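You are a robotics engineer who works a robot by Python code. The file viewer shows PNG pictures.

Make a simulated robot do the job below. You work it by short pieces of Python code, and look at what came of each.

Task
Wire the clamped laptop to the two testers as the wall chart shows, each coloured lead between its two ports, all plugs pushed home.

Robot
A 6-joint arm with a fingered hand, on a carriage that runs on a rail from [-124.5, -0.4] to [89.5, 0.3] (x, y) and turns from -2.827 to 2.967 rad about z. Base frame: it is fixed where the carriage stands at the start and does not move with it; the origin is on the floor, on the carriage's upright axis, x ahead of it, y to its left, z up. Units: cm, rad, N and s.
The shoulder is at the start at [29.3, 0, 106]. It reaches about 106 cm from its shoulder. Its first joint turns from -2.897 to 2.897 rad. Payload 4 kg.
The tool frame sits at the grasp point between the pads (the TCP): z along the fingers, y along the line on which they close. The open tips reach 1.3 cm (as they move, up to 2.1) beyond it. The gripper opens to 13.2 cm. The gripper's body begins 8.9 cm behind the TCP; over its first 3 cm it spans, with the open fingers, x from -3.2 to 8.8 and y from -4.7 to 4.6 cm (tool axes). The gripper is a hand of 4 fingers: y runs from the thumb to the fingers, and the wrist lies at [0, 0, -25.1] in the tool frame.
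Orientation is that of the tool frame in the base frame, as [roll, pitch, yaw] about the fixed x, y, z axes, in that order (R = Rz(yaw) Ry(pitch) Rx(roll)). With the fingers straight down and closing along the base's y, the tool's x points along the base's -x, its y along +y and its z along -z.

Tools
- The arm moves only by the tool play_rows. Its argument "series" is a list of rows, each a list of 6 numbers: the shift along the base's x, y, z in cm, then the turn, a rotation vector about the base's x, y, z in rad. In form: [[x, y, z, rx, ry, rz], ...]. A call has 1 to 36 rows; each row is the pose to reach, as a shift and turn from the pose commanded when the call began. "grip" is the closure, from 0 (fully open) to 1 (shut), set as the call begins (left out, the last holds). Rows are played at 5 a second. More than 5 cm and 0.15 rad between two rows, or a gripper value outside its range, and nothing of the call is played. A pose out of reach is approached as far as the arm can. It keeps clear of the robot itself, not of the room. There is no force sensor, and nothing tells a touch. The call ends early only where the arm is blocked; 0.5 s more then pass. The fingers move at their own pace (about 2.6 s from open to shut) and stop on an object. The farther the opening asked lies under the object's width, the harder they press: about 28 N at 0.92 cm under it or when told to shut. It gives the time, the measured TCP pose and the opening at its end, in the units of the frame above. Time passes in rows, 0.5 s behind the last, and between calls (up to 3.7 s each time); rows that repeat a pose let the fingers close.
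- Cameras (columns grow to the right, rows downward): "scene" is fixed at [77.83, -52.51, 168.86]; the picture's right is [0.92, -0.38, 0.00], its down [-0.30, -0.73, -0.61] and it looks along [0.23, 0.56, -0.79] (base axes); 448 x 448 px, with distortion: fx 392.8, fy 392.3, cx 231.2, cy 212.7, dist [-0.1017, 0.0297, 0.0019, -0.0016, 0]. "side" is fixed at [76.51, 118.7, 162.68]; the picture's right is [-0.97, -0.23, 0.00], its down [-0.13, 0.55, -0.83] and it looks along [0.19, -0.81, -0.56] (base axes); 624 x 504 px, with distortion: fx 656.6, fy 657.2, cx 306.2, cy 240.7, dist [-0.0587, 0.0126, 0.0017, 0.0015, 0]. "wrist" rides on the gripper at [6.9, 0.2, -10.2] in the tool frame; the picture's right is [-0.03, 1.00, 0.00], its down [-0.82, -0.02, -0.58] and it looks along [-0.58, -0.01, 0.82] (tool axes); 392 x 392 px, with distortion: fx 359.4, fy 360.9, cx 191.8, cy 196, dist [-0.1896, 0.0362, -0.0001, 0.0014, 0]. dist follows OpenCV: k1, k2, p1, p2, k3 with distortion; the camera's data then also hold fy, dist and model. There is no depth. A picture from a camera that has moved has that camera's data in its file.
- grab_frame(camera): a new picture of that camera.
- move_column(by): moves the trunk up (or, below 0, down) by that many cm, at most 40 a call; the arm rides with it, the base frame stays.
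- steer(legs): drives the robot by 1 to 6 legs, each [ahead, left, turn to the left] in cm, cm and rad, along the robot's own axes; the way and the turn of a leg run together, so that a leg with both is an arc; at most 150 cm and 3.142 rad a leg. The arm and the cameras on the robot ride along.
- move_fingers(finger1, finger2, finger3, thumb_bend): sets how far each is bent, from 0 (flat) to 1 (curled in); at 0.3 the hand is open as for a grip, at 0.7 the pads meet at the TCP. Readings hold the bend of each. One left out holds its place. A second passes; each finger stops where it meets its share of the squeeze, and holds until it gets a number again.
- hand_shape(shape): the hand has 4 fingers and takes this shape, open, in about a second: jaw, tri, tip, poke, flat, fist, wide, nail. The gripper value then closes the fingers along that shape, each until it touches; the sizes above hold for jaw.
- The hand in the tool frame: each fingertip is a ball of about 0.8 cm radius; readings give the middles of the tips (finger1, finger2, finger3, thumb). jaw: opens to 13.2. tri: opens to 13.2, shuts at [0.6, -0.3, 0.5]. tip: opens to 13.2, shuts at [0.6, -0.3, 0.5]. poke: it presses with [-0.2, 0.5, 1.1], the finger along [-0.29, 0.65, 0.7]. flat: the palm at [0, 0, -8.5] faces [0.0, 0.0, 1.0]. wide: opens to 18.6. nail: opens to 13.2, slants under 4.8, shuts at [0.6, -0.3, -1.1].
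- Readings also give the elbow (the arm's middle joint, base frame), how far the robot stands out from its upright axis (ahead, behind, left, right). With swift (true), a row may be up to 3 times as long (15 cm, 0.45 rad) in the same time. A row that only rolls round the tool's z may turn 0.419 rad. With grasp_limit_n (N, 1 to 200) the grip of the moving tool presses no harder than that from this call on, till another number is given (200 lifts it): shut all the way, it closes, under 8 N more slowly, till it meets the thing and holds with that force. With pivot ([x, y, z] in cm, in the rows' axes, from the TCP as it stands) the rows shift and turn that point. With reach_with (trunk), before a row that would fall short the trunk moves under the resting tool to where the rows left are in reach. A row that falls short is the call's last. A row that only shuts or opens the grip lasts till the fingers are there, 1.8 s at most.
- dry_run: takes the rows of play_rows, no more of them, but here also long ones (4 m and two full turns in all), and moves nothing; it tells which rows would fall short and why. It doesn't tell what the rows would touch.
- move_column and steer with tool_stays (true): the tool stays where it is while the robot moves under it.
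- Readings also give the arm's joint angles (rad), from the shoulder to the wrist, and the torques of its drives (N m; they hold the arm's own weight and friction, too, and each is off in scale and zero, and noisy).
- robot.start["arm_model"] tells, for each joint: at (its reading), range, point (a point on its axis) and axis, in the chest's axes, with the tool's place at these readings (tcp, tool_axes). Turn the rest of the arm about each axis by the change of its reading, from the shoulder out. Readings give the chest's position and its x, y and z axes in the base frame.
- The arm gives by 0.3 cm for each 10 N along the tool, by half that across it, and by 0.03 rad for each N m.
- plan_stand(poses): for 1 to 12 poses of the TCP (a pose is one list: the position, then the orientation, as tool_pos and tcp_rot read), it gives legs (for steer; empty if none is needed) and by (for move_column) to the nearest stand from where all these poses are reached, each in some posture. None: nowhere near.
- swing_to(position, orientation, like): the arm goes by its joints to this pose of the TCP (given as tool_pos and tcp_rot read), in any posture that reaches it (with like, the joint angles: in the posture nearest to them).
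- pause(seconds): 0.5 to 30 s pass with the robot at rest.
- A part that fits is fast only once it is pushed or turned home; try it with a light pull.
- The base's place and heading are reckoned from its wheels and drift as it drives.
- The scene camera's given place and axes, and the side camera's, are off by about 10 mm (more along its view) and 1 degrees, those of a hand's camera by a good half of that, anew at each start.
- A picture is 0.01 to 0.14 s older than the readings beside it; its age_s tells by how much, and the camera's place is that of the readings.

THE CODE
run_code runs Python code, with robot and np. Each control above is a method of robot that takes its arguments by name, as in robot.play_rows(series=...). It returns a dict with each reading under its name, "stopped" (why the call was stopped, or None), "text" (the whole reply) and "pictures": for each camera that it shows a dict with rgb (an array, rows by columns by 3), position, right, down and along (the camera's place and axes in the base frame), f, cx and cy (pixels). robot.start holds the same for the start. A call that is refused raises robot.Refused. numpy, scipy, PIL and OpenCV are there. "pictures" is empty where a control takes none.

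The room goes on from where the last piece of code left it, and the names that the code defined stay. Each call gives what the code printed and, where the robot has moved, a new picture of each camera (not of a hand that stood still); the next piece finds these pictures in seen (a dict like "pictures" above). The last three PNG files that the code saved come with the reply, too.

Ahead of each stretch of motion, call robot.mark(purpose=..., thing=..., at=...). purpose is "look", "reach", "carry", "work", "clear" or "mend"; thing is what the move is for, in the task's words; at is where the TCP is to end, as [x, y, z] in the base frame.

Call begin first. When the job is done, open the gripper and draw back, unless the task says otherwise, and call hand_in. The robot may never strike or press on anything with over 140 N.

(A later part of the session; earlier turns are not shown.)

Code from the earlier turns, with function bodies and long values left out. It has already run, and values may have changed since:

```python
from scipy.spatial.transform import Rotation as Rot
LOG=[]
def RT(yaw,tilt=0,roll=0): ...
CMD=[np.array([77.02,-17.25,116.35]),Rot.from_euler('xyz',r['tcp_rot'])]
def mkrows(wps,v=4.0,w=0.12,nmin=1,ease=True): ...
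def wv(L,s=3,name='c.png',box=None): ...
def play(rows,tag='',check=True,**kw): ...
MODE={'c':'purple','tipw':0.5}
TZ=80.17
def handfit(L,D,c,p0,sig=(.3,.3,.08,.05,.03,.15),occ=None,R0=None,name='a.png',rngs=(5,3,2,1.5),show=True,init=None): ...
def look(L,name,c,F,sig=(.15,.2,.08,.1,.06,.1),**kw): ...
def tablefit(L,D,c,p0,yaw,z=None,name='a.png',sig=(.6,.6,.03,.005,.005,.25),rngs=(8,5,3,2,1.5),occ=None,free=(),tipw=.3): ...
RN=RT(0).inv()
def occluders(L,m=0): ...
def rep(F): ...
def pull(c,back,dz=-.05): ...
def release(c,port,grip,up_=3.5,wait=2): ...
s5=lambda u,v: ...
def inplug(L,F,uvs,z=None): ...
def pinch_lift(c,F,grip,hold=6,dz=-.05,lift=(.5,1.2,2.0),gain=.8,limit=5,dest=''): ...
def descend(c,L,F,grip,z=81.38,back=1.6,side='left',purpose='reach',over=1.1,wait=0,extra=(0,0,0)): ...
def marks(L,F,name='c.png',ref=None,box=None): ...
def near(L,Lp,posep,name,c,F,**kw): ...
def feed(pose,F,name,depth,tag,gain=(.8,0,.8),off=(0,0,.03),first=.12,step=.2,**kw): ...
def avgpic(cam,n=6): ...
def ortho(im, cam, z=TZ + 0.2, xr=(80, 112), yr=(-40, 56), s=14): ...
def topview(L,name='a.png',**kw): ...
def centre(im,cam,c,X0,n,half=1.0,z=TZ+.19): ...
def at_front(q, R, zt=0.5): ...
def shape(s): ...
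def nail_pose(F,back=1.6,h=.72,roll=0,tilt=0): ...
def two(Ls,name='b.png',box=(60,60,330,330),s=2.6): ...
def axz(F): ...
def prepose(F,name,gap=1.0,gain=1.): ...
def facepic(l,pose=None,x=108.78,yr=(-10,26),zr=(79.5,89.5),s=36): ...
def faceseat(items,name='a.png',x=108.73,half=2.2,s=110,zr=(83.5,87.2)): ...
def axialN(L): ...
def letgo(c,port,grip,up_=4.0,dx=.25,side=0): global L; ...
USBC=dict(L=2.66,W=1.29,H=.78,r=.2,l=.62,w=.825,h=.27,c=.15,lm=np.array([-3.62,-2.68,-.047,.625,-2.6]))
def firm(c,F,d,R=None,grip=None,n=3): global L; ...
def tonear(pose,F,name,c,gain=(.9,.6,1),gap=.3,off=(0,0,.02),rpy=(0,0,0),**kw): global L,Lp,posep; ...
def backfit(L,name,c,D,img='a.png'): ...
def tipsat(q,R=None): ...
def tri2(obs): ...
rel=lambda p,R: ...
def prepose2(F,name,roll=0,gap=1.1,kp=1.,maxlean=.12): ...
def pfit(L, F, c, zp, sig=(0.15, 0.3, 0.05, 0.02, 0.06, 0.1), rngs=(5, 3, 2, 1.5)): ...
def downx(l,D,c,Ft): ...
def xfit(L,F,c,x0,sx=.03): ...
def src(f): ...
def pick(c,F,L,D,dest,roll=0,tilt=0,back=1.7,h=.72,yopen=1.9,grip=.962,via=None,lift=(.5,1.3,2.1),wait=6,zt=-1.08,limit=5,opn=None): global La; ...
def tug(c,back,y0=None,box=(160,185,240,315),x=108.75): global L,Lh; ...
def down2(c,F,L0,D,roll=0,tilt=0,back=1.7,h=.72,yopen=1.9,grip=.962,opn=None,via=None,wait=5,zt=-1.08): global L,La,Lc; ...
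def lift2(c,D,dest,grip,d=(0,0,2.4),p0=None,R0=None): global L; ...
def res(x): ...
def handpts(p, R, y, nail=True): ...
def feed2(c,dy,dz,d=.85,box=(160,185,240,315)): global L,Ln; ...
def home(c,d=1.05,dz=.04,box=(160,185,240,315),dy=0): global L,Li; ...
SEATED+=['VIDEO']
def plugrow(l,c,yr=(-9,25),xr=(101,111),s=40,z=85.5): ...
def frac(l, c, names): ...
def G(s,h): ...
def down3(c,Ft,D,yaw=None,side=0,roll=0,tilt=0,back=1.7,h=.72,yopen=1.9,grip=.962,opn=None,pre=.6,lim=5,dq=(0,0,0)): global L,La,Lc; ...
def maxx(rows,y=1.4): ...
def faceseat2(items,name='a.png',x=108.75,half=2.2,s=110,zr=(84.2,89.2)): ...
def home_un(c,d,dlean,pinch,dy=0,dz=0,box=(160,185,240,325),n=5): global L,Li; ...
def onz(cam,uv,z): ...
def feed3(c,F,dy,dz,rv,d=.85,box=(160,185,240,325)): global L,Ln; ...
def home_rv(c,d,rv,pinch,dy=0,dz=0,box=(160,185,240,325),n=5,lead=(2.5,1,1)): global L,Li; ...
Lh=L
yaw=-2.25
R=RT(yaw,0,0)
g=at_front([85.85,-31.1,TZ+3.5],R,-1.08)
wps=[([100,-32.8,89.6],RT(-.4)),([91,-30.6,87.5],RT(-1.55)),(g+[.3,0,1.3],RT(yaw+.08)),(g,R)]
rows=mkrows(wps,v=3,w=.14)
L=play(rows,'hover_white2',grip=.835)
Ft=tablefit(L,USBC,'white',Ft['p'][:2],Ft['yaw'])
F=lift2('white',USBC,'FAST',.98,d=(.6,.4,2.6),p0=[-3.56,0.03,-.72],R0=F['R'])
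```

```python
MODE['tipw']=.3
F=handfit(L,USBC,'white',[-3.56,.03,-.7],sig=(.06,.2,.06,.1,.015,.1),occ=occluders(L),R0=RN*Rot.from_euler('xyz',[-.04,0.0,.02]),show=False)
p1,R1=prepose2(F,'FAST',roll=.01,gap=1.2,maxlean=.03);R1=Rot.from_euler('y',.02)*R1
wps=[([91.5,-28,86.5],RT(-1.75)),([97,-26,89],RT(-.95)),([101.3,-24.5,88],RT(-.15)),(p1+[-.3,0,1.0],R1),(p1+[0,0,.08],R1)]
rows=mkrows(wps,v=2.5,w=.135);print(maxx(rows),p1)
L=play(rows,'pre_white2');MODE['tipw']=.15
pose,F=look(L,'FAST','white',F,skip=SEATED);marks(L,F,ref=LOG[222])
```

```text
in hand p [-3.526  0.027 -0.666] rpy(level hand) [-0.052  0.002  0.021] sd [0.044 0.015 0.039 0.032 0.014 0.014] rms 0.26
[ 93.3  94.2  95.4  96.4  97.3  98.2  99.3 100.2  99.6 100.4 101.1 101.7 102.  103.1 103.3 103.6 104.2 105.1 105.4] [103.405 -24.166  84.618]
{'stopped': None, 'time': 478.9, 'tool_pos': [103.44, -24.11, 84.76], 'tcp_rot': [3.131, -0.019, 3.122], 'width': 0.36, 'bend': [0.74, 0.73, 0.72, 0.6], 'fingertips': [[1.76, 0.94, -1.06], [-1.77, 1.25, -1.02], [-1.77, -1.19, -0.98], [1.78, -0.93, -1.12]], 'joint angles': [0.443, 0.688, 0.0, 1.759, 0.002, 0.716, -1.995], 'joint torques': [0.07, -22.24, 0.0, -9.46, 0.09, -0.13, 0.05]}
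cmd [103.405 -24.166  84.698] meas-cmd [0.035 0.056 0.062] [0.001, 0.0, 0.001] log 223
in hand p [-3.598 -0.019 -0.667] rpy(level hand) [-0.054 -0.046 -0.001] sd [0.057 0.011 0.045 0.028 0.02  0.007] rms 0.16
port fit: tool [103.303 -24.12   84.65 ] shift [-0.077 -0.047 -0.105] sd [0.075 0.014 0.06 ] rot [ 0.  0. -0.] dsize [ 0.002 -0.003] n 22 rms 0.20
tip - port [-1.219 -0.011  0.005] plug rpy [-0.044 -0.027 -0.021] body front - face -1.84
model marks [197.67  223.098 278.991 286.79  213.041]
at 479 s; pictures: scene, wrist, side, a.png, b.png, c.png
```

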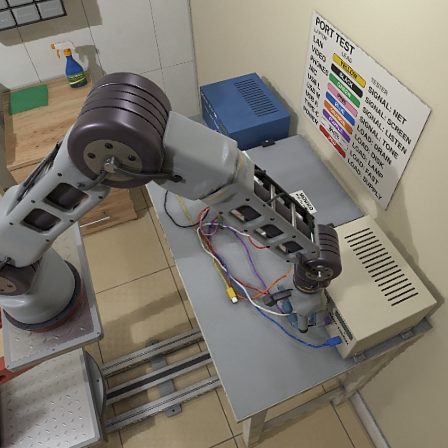

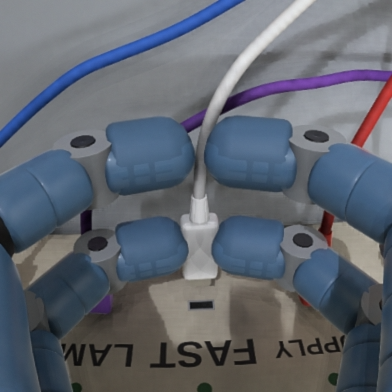

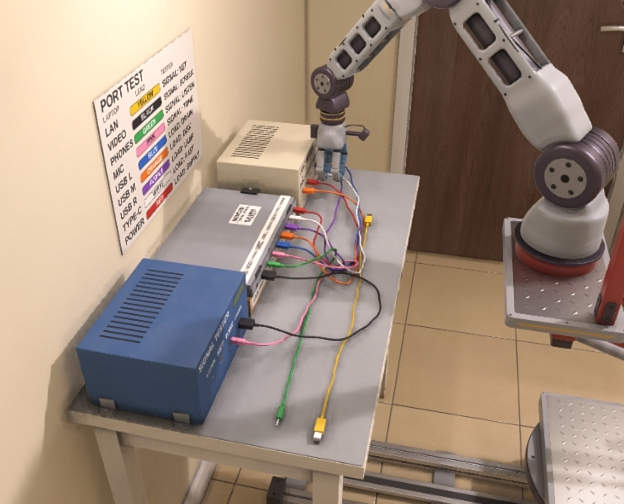

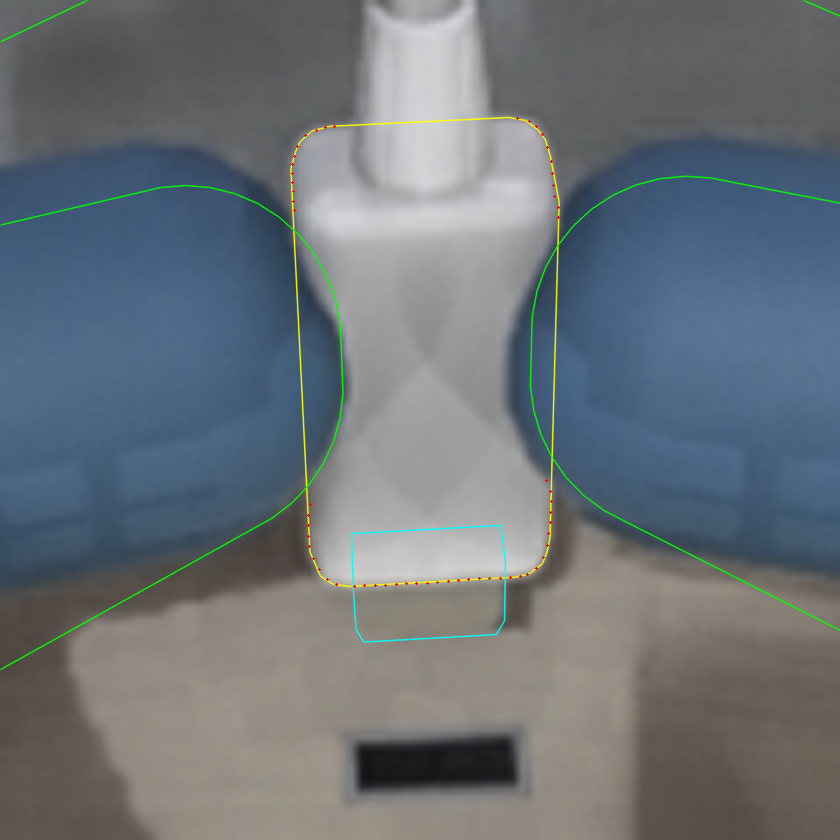

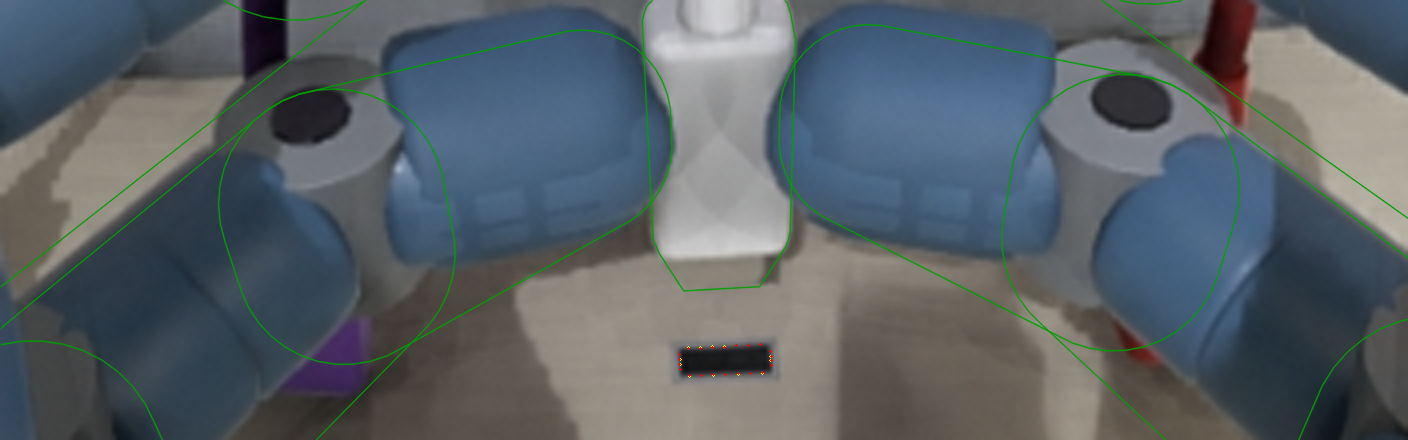

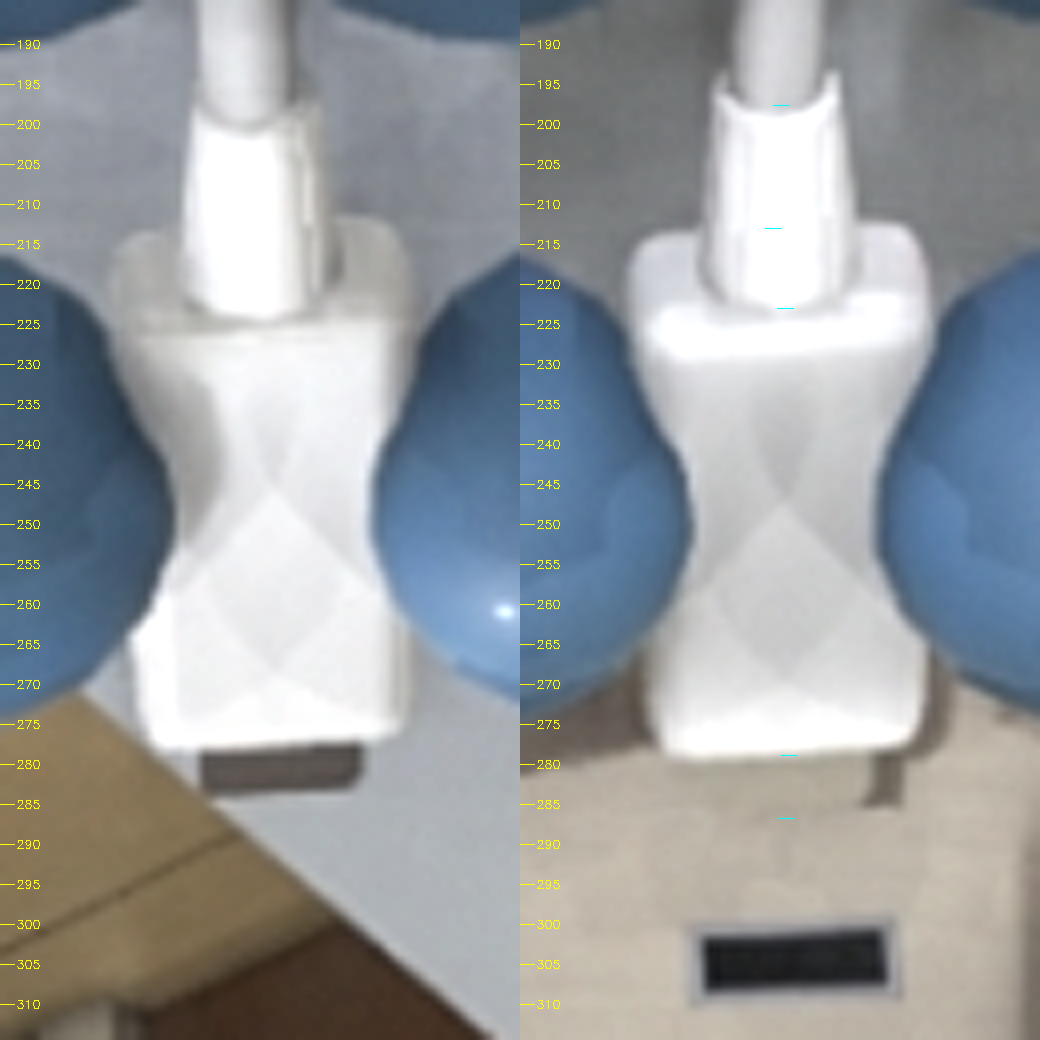

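```python
pose,F=tonear(pose,F,'FAST','white',gain=(.25,.5,1),gap=.28,off=(0,0,.04),skip=SEATED)
```

```text
{'stopped': None, 'time': 480.0, 'tool_pos': [104.29, -24.12, 84.86], 'tcp_rot': [3.122, -0.025, -3.139], 'width': 0.36, 'bend': [0.74, 0.73, 0.73, 0.6], 'fingertips': [[1.76, 0.94, -1.06], [-1.77, 1.25, -1.02], [-1.77, -1.19, -0.98], [1.78, -0.93, -1.12]], 'joint angles': [0.44, 0.705, 0.0, 1.719, 0.01, 0.749, -2.018], 'joint torques': [-0.38, -21.98, -0.28, -9.1, 0.12, -0.13, -0.01]}
cmd [104.334 -24.241  84.79 ] meas-cmd [-0.044  0.121  0.07 ] [-0.001, -0.007, 0.002] log 224
in hand p [-3.602 -0.012 -0.673] rpy(level hand) [-0.057 -0.053  0.   ] sd [0.022 0.011 0.02  0.027 0.013 0.006] rms 0.12
pic move [ 1.11  -0.041 -0.073] [ 0.015 -0.037  0.017] | read move [ 0.905 -0.054  0.093] [0.009 0.006 0.021] n 1943 rms 1.00
tip - port [-0.13   0.016  0.099] plug rpy [-0.031 -0.071 -0.004] body front - face -0.75
port fit: tool [104.261 -24.186  84.796] shift [-0.024 -0.059 -0.053] sd [0.074 0.016 0.065] rot [-0.  0. -0.] dsize [0.002 0.   ] n 12 rms 0.17
tip - port [-0.252  0.012  0.134] plug rpy [-0.037 -0.028  0.   ] body front - face -0.87
model marks [197.409 222.91  279.126 287.036 212.995]
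at 480 s; pictures: scene, wrist, side, a.png, b.png, c.png
```

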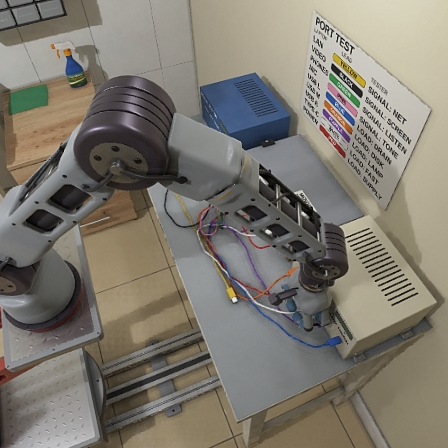

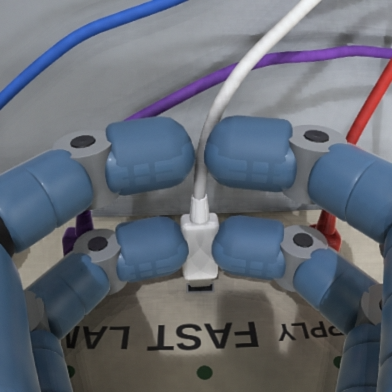

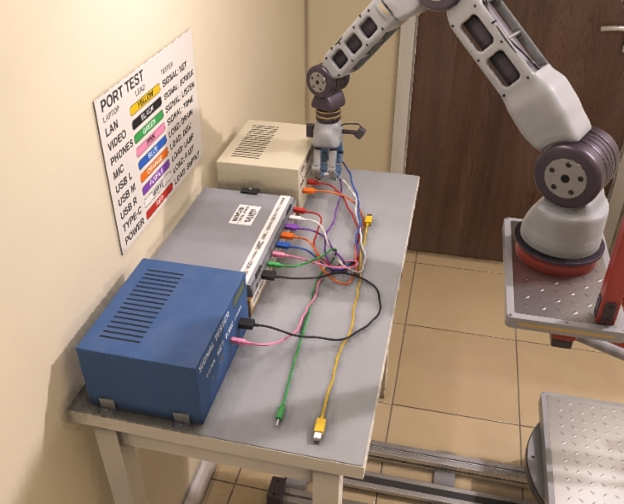

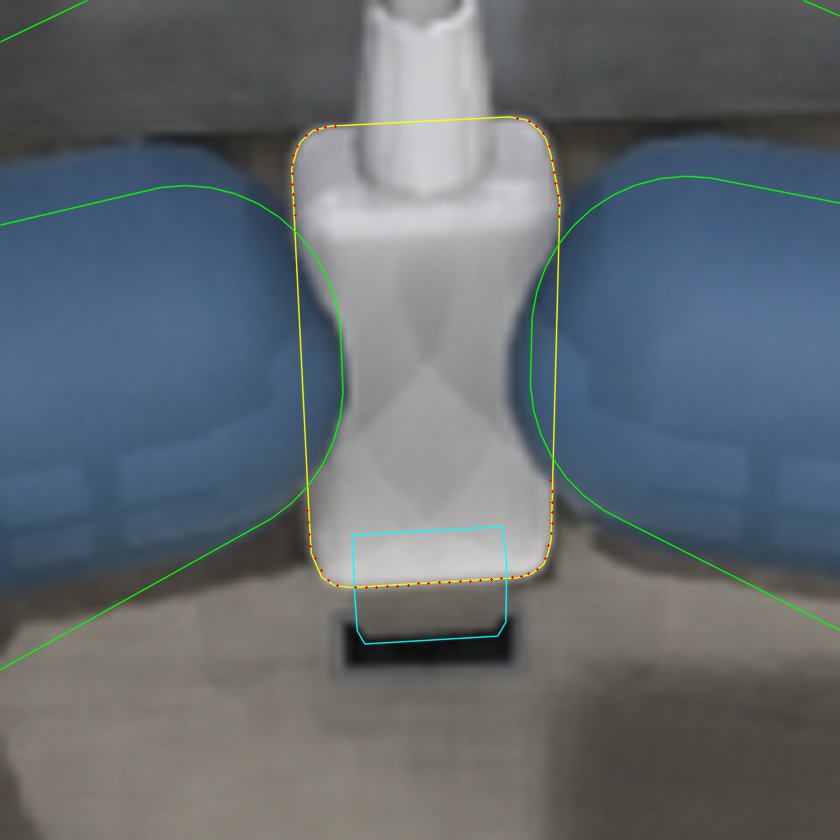

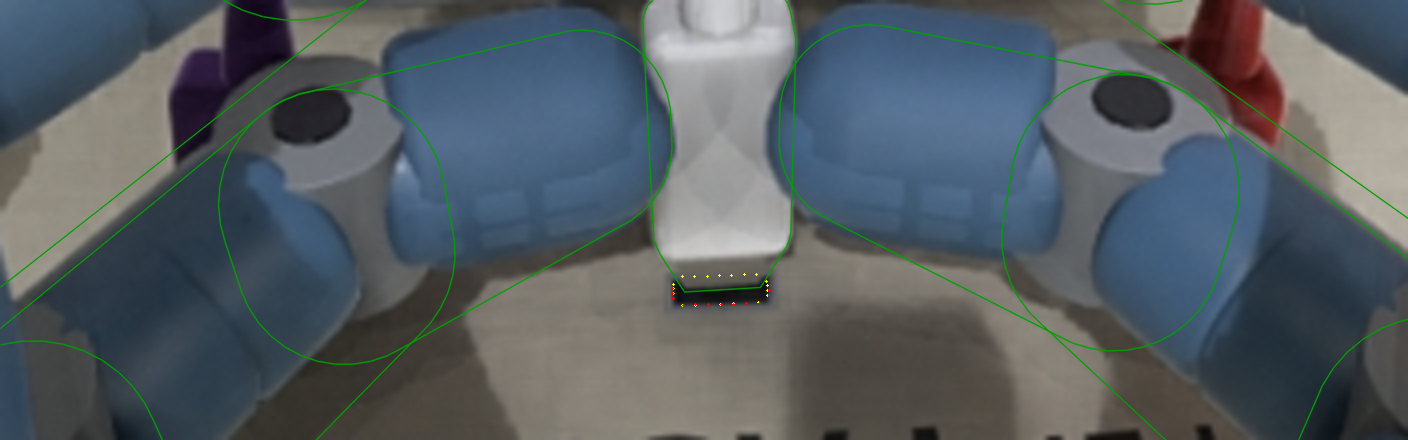

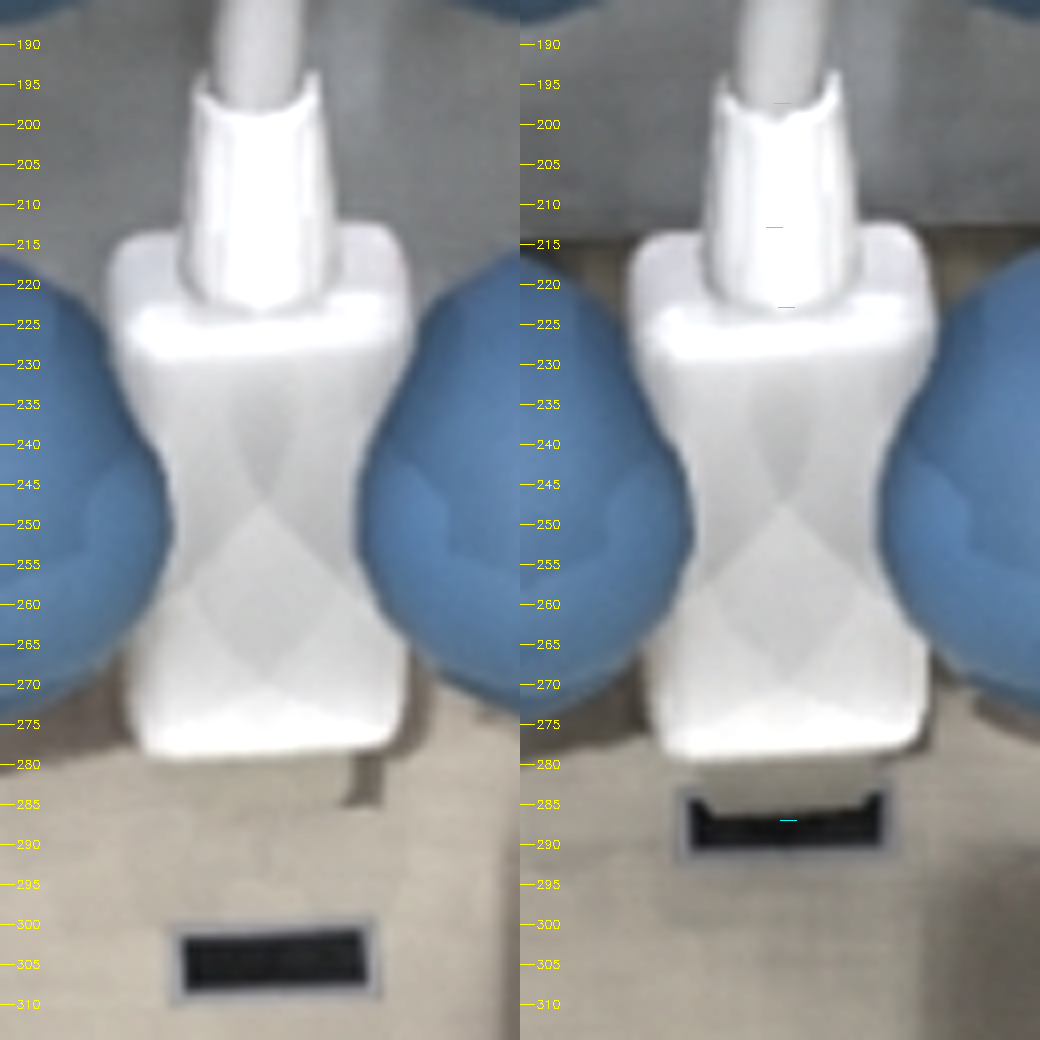

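```python
feed2('white2',-.015,-.06,d=.72)
```

```text
{'stopped': None, 'time': 481.4, 'tool_pos': [104.62, -24.27, 84.74], 'tcp_rot': [3.122, -0.029, -3.14], 'width': 0.36, 'bend': [0.74, 0.73, 0.73, 0.6], 'fingertips': [[1.76, 0.94, -1.06], [-1.77, 1.25, -1.02], [-1.77, -1.19, -0.98], [1.78, -0.93, -1.12]], 'joint angles': [0.436, 0.714, 0.0, 1.702, 0.009, 0.759, -2.014], 'joint torques': [-2.2, -23.36, -0.06, -14.95, 0.46, -1.5, 0.03]}
cmd [105.054 -24.256  84.75 ] meas-cmd [-0.434 -0.014 -0.01 ] [-0.001, -0.003, 0.001] log 225
moved [ 0.423 -0.066 -0.045] N 5.859375
at 481 s; pictures: scene, wrist, side, c.png
```

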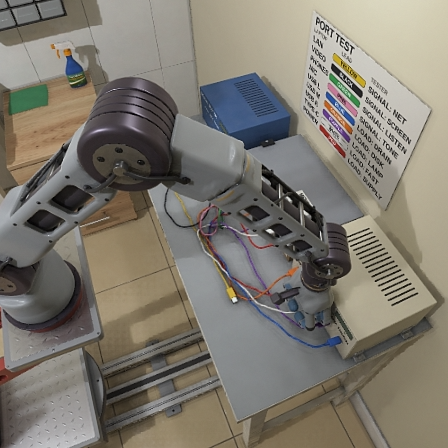

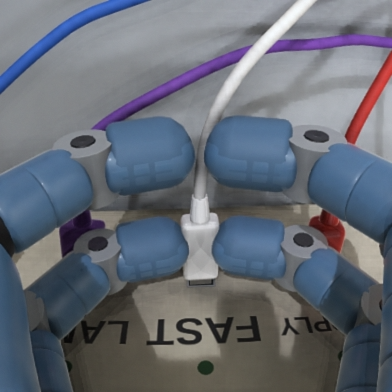

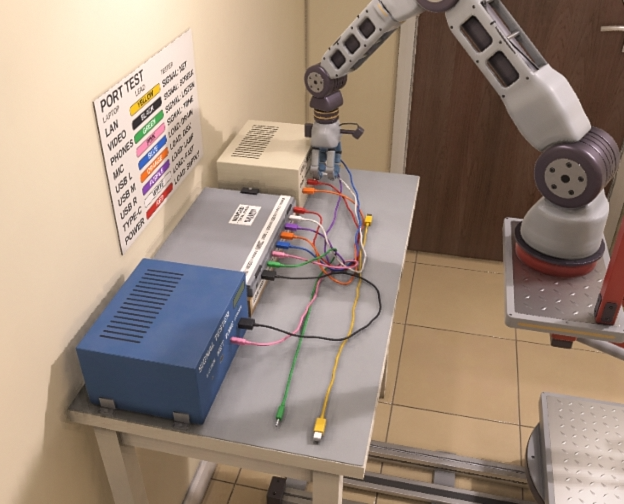

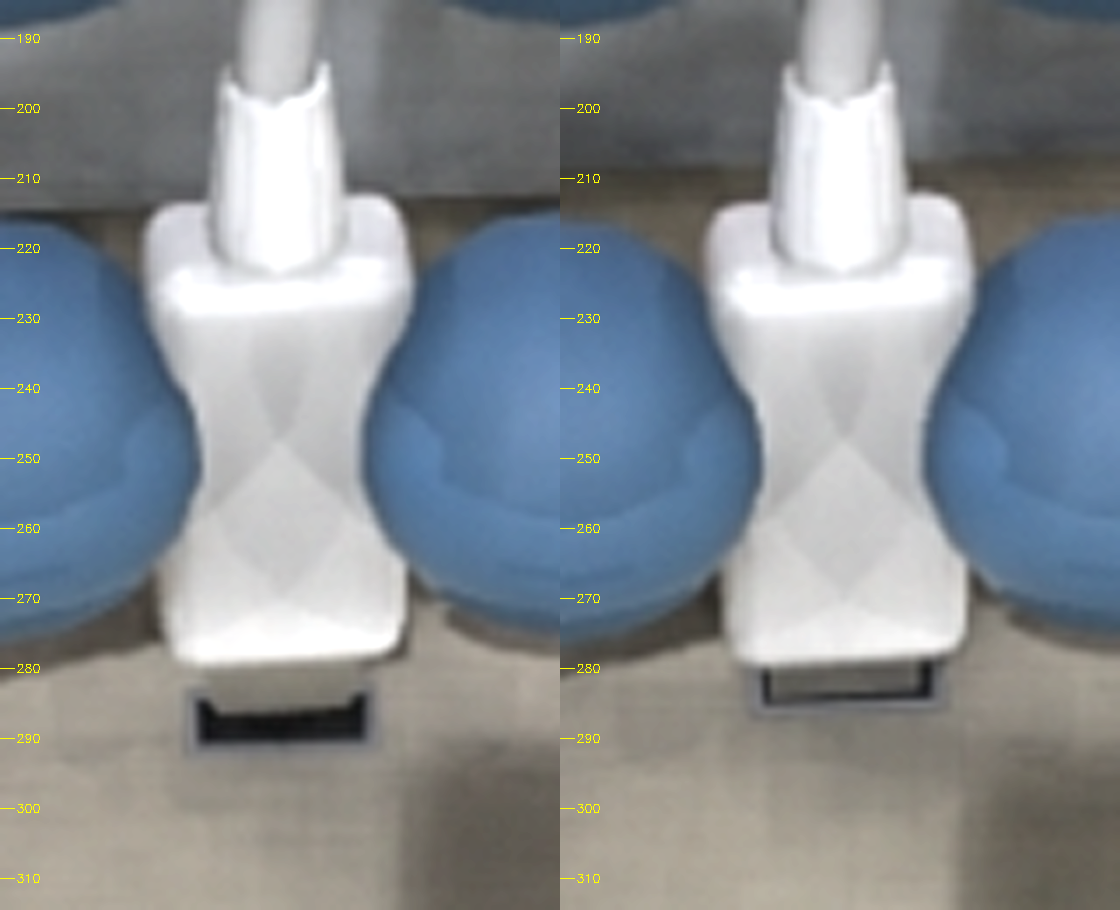

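```python
home('white2',d=.85,dz=.03,dy=-.01)
faceseat2([(223,-24.22),(225,-24.22),(L,-24.22)])
```

```text
{'stopped': None, 'time': 482.3, 'tool_pos': [105.34, -24.19, 84.78], 'tcp_rot': [3.122, -0.029, -3.142], 'width': 0.34, 'bend': [0.74, 0.73, 0.73, 0.6], 'fingertips': [[1.76, 0.94, -1.06], [-1.77, 1.25, -1.02], [-1.77, -1.09, -1.03], [1.78, -0.93, -1.12]], 'joint angles': [0.431, 0.726, 0.0, 1.679, 0.009, 0.771, -2.009], 'joint torques': [-4.02, -23.67, -0.35, -17.2, 0.82, -2.57, 0.02]}
cmd [105.904 -24.266  84.78 ] meas-cmd [-0.564  0.076 -0.   ] [-0.001, -0.003, -0.001] log 226
moved [0.643 0.027 0.024] N 10.0390625
at 482 s; pictures: scene, wrist, side, c.png, a.png
```

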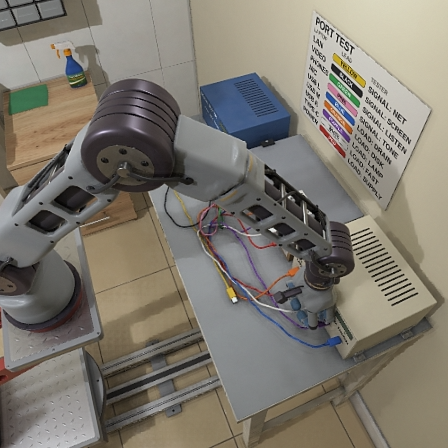

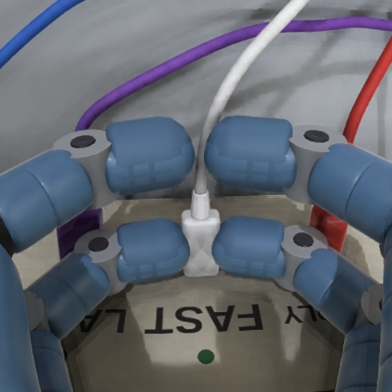

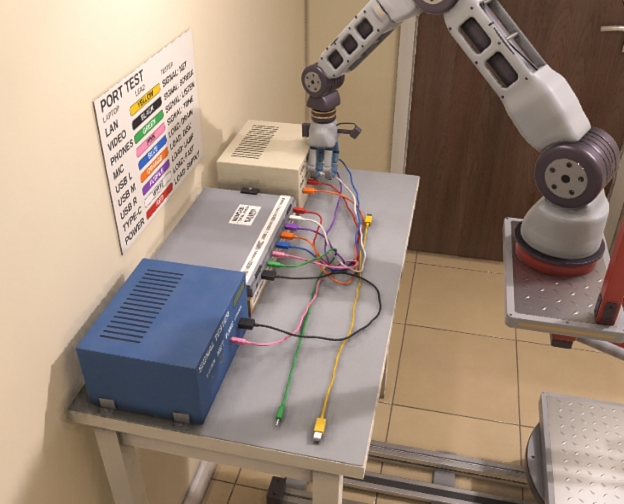

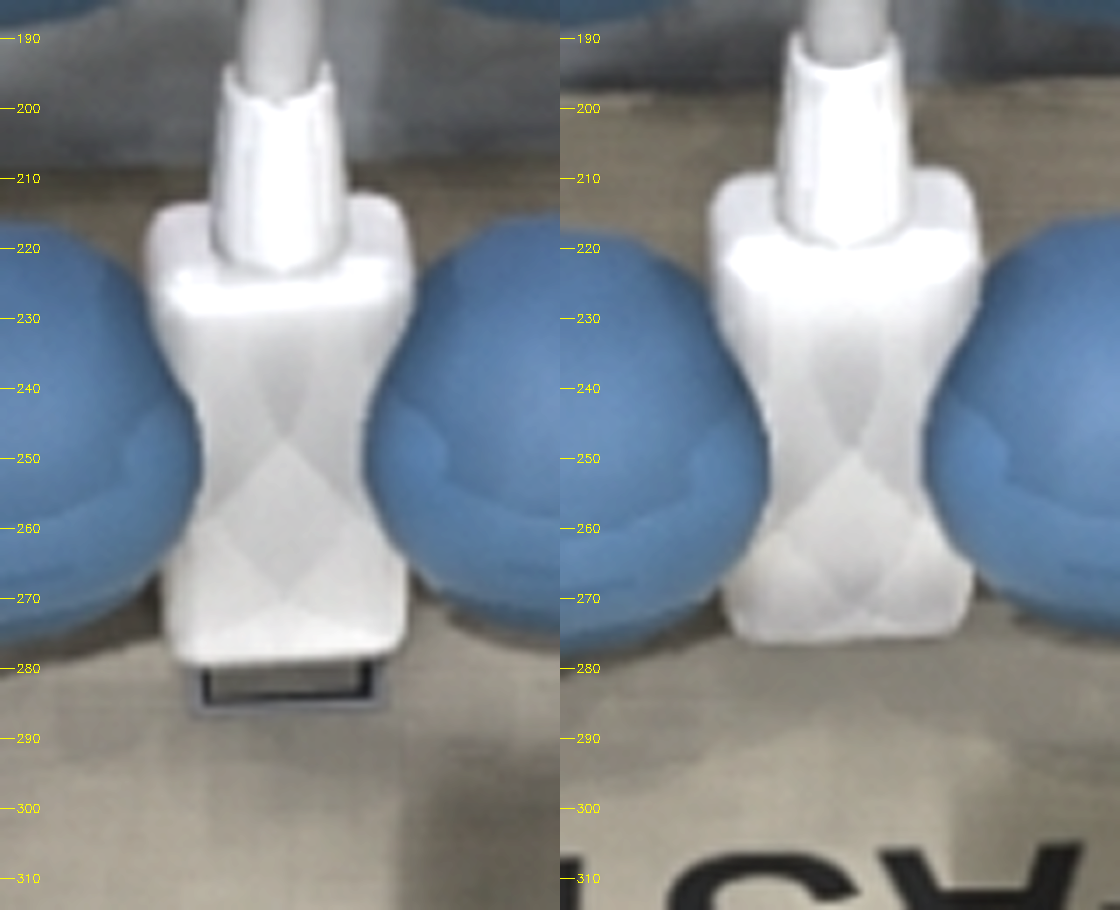

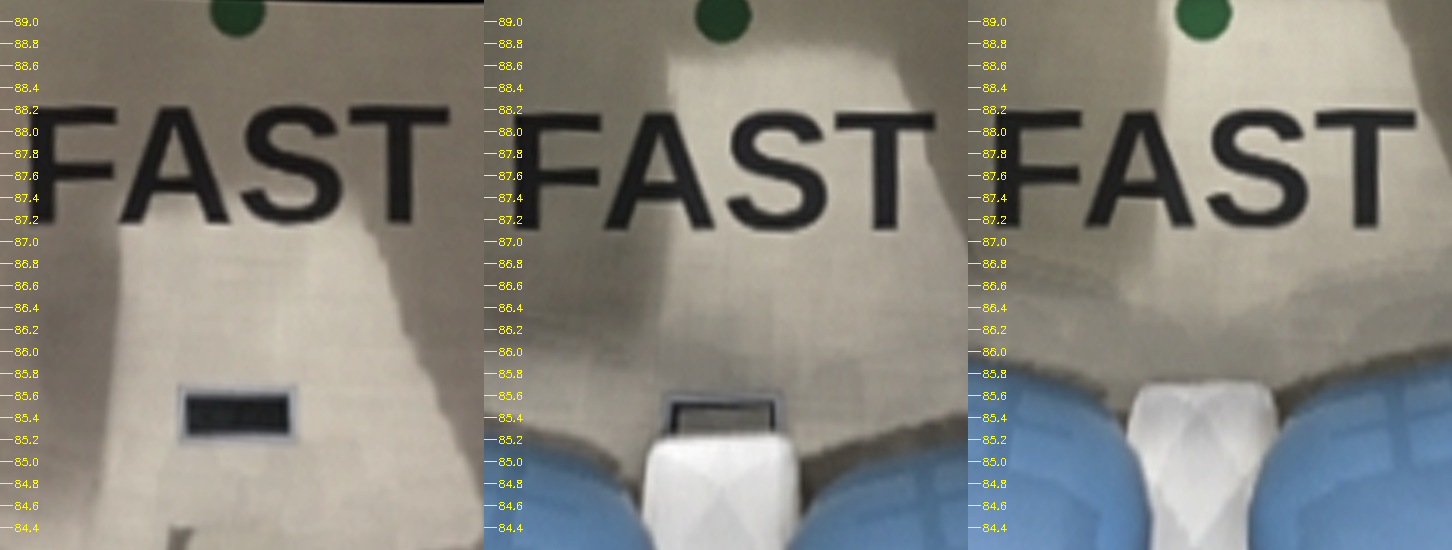

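```python
tug('white',.8);faceseat2([(Lh,-24.22),(L,-24.22)])
```

```text
{'stopped': None, 'time': 483.2, 'tool_pos': [105.31, -24.18, 84.8], 'tcp_rot': [3.123, -0.023, -3.141], 'width': 0.34, 'bend': [0.74, 0.73, 0.73, 0.6], 'fingertips': [[1.76, 0.94, -1.06], [-1.77, 1.25, -1.02], [-1.77, -1.09, -1.03], [1.78, -0.93, -1.12]], 'joint angles': [0.433, 0.721, 0.0, 1.688, 0.01, 0.763, -2.012], 'joint torques': [1.21, -22.28, -0.02, -5.56, -0.28, 1.21, -0.04]}
cmd [105.104 -24.266  84.78 ] meas-cmd [0.206 0.086 0.02 ] [-0.002, -0.009, -0.0] log 227
N -4.7265625
at 483 s; pictures: scene, wrist, side, c.png, a.png
```

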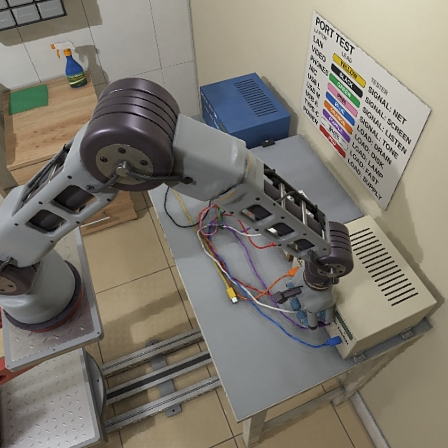

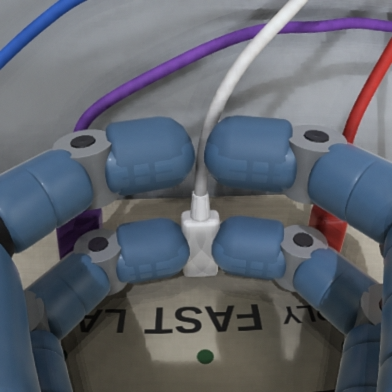

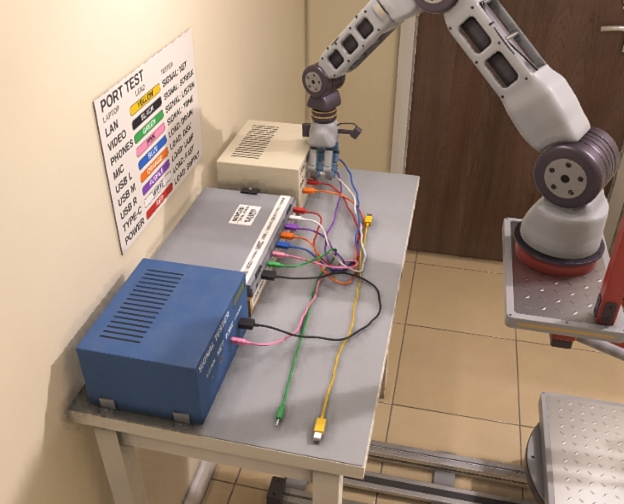

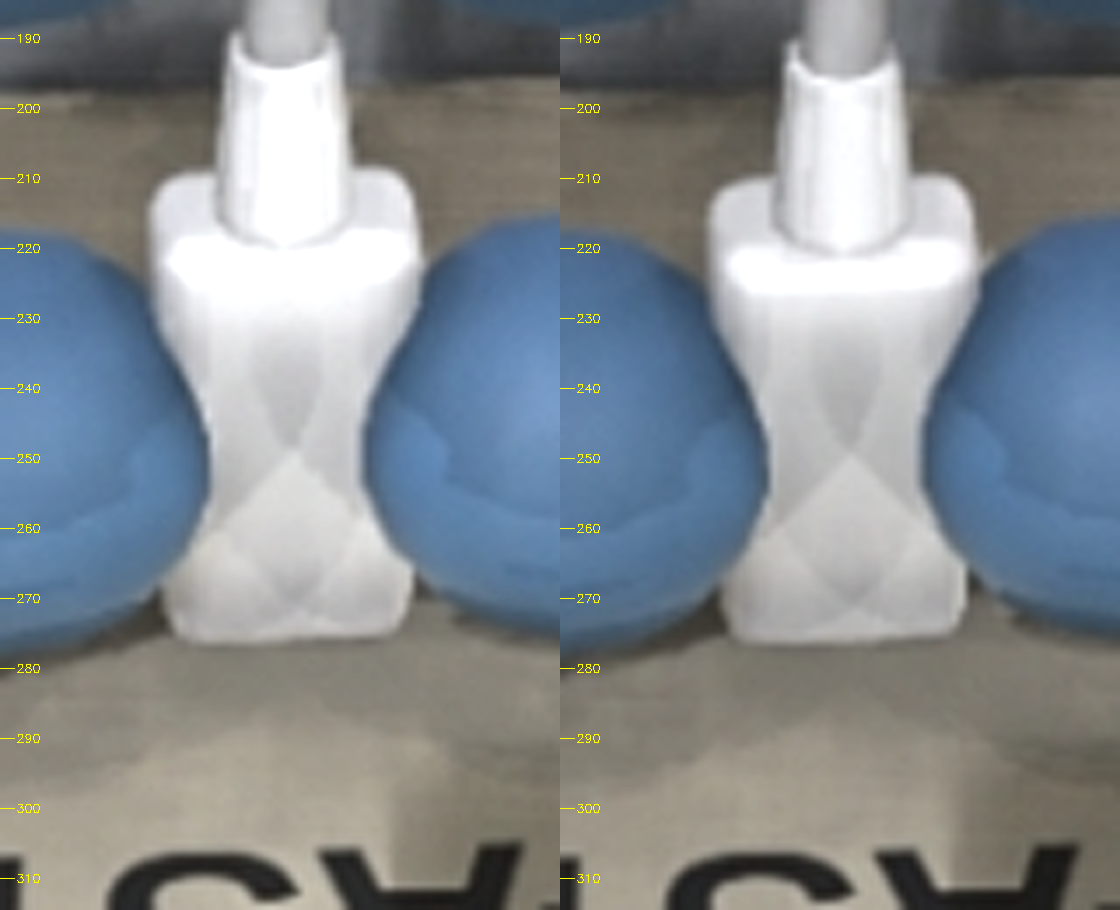

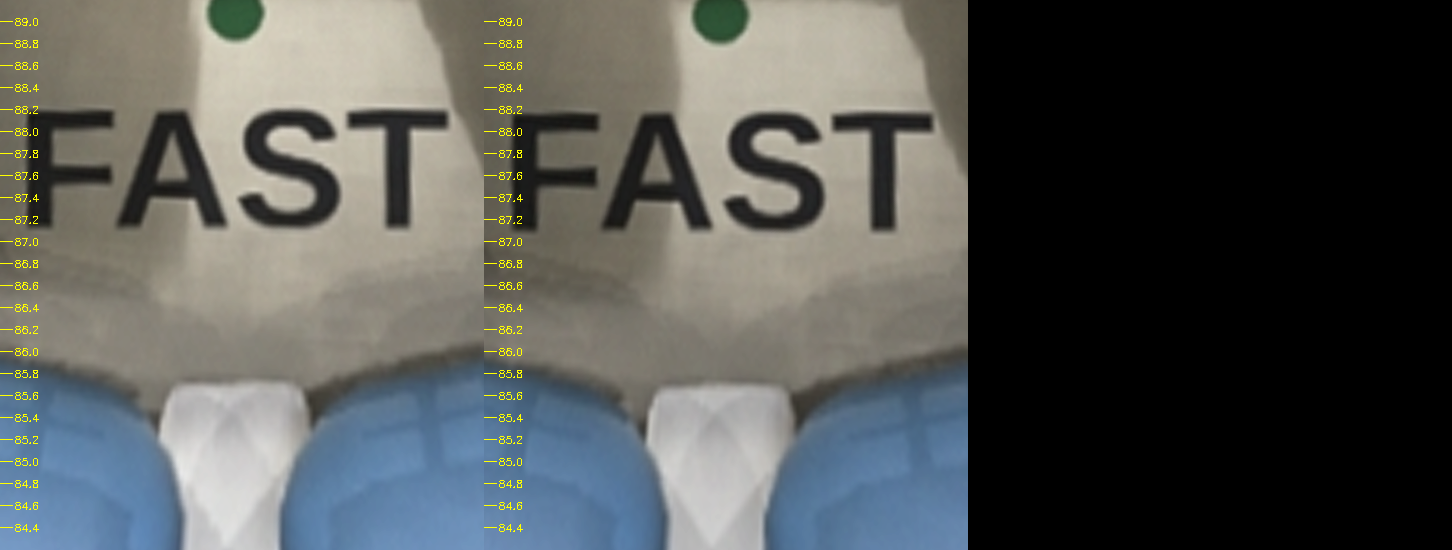

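```python
robot.mark(purpose='clear',thing='white plug in FAST',at=(CMD[0]+[-2.2,.3,5]).tolist())
L=play([[.2,.09,.03,0,0,0],[.2,.1,.1,0,0,0],[.2,.1,.3,0,0,0],[.2,.1,.9,0,0,0],[0,.1,2.0,0,0,0],[-.9,.2,3.7,0,0,0],[-2.2,.3,5,0,0,0]],'off_white2',grip=.885,grasp_limit_n=200);SEATED.append('FAST')
faceseat2([(L,y) for y in(-15.02,-19.62,-24.22,-28.82,-33.42)],zr=(84.2,88.4));topview(L,'b.png',s=36,yr=(-22,18),xr=(84,106));wv(L)
```

```text
{'stopped': None, 'time': 485.1, 'tool_pos': [102.93, -23.84, 89.84], 'tcp_rot': [3.118, -0.031, -3.14], 'width': 1.38, 'bend': [0.71, 0.72, 0.72, 0.55], 'fingertips': [[1.84, 1.58, -1.09], [-1.81, 1.53, -1.14], [-1.81, -1.6, -1.14], [1.81, -1.55, -1.08]], 'joint angles': [0.445, 0.604, 0.0, 1.747, 0.01, 0.827, -2.025], 'joint torques': [-0.59, -21.12, -0.34, -10.83, -0.03, -0.07, 0.02]}
cmd [102.904 -23.966  89.78 ] meas-cmd [0.026 0.126 0.06 ] [0.003, -0.001, 0.0] log 228
at 485 s; pictures: scene, wrist, side, a.png, b.png, c.png
```

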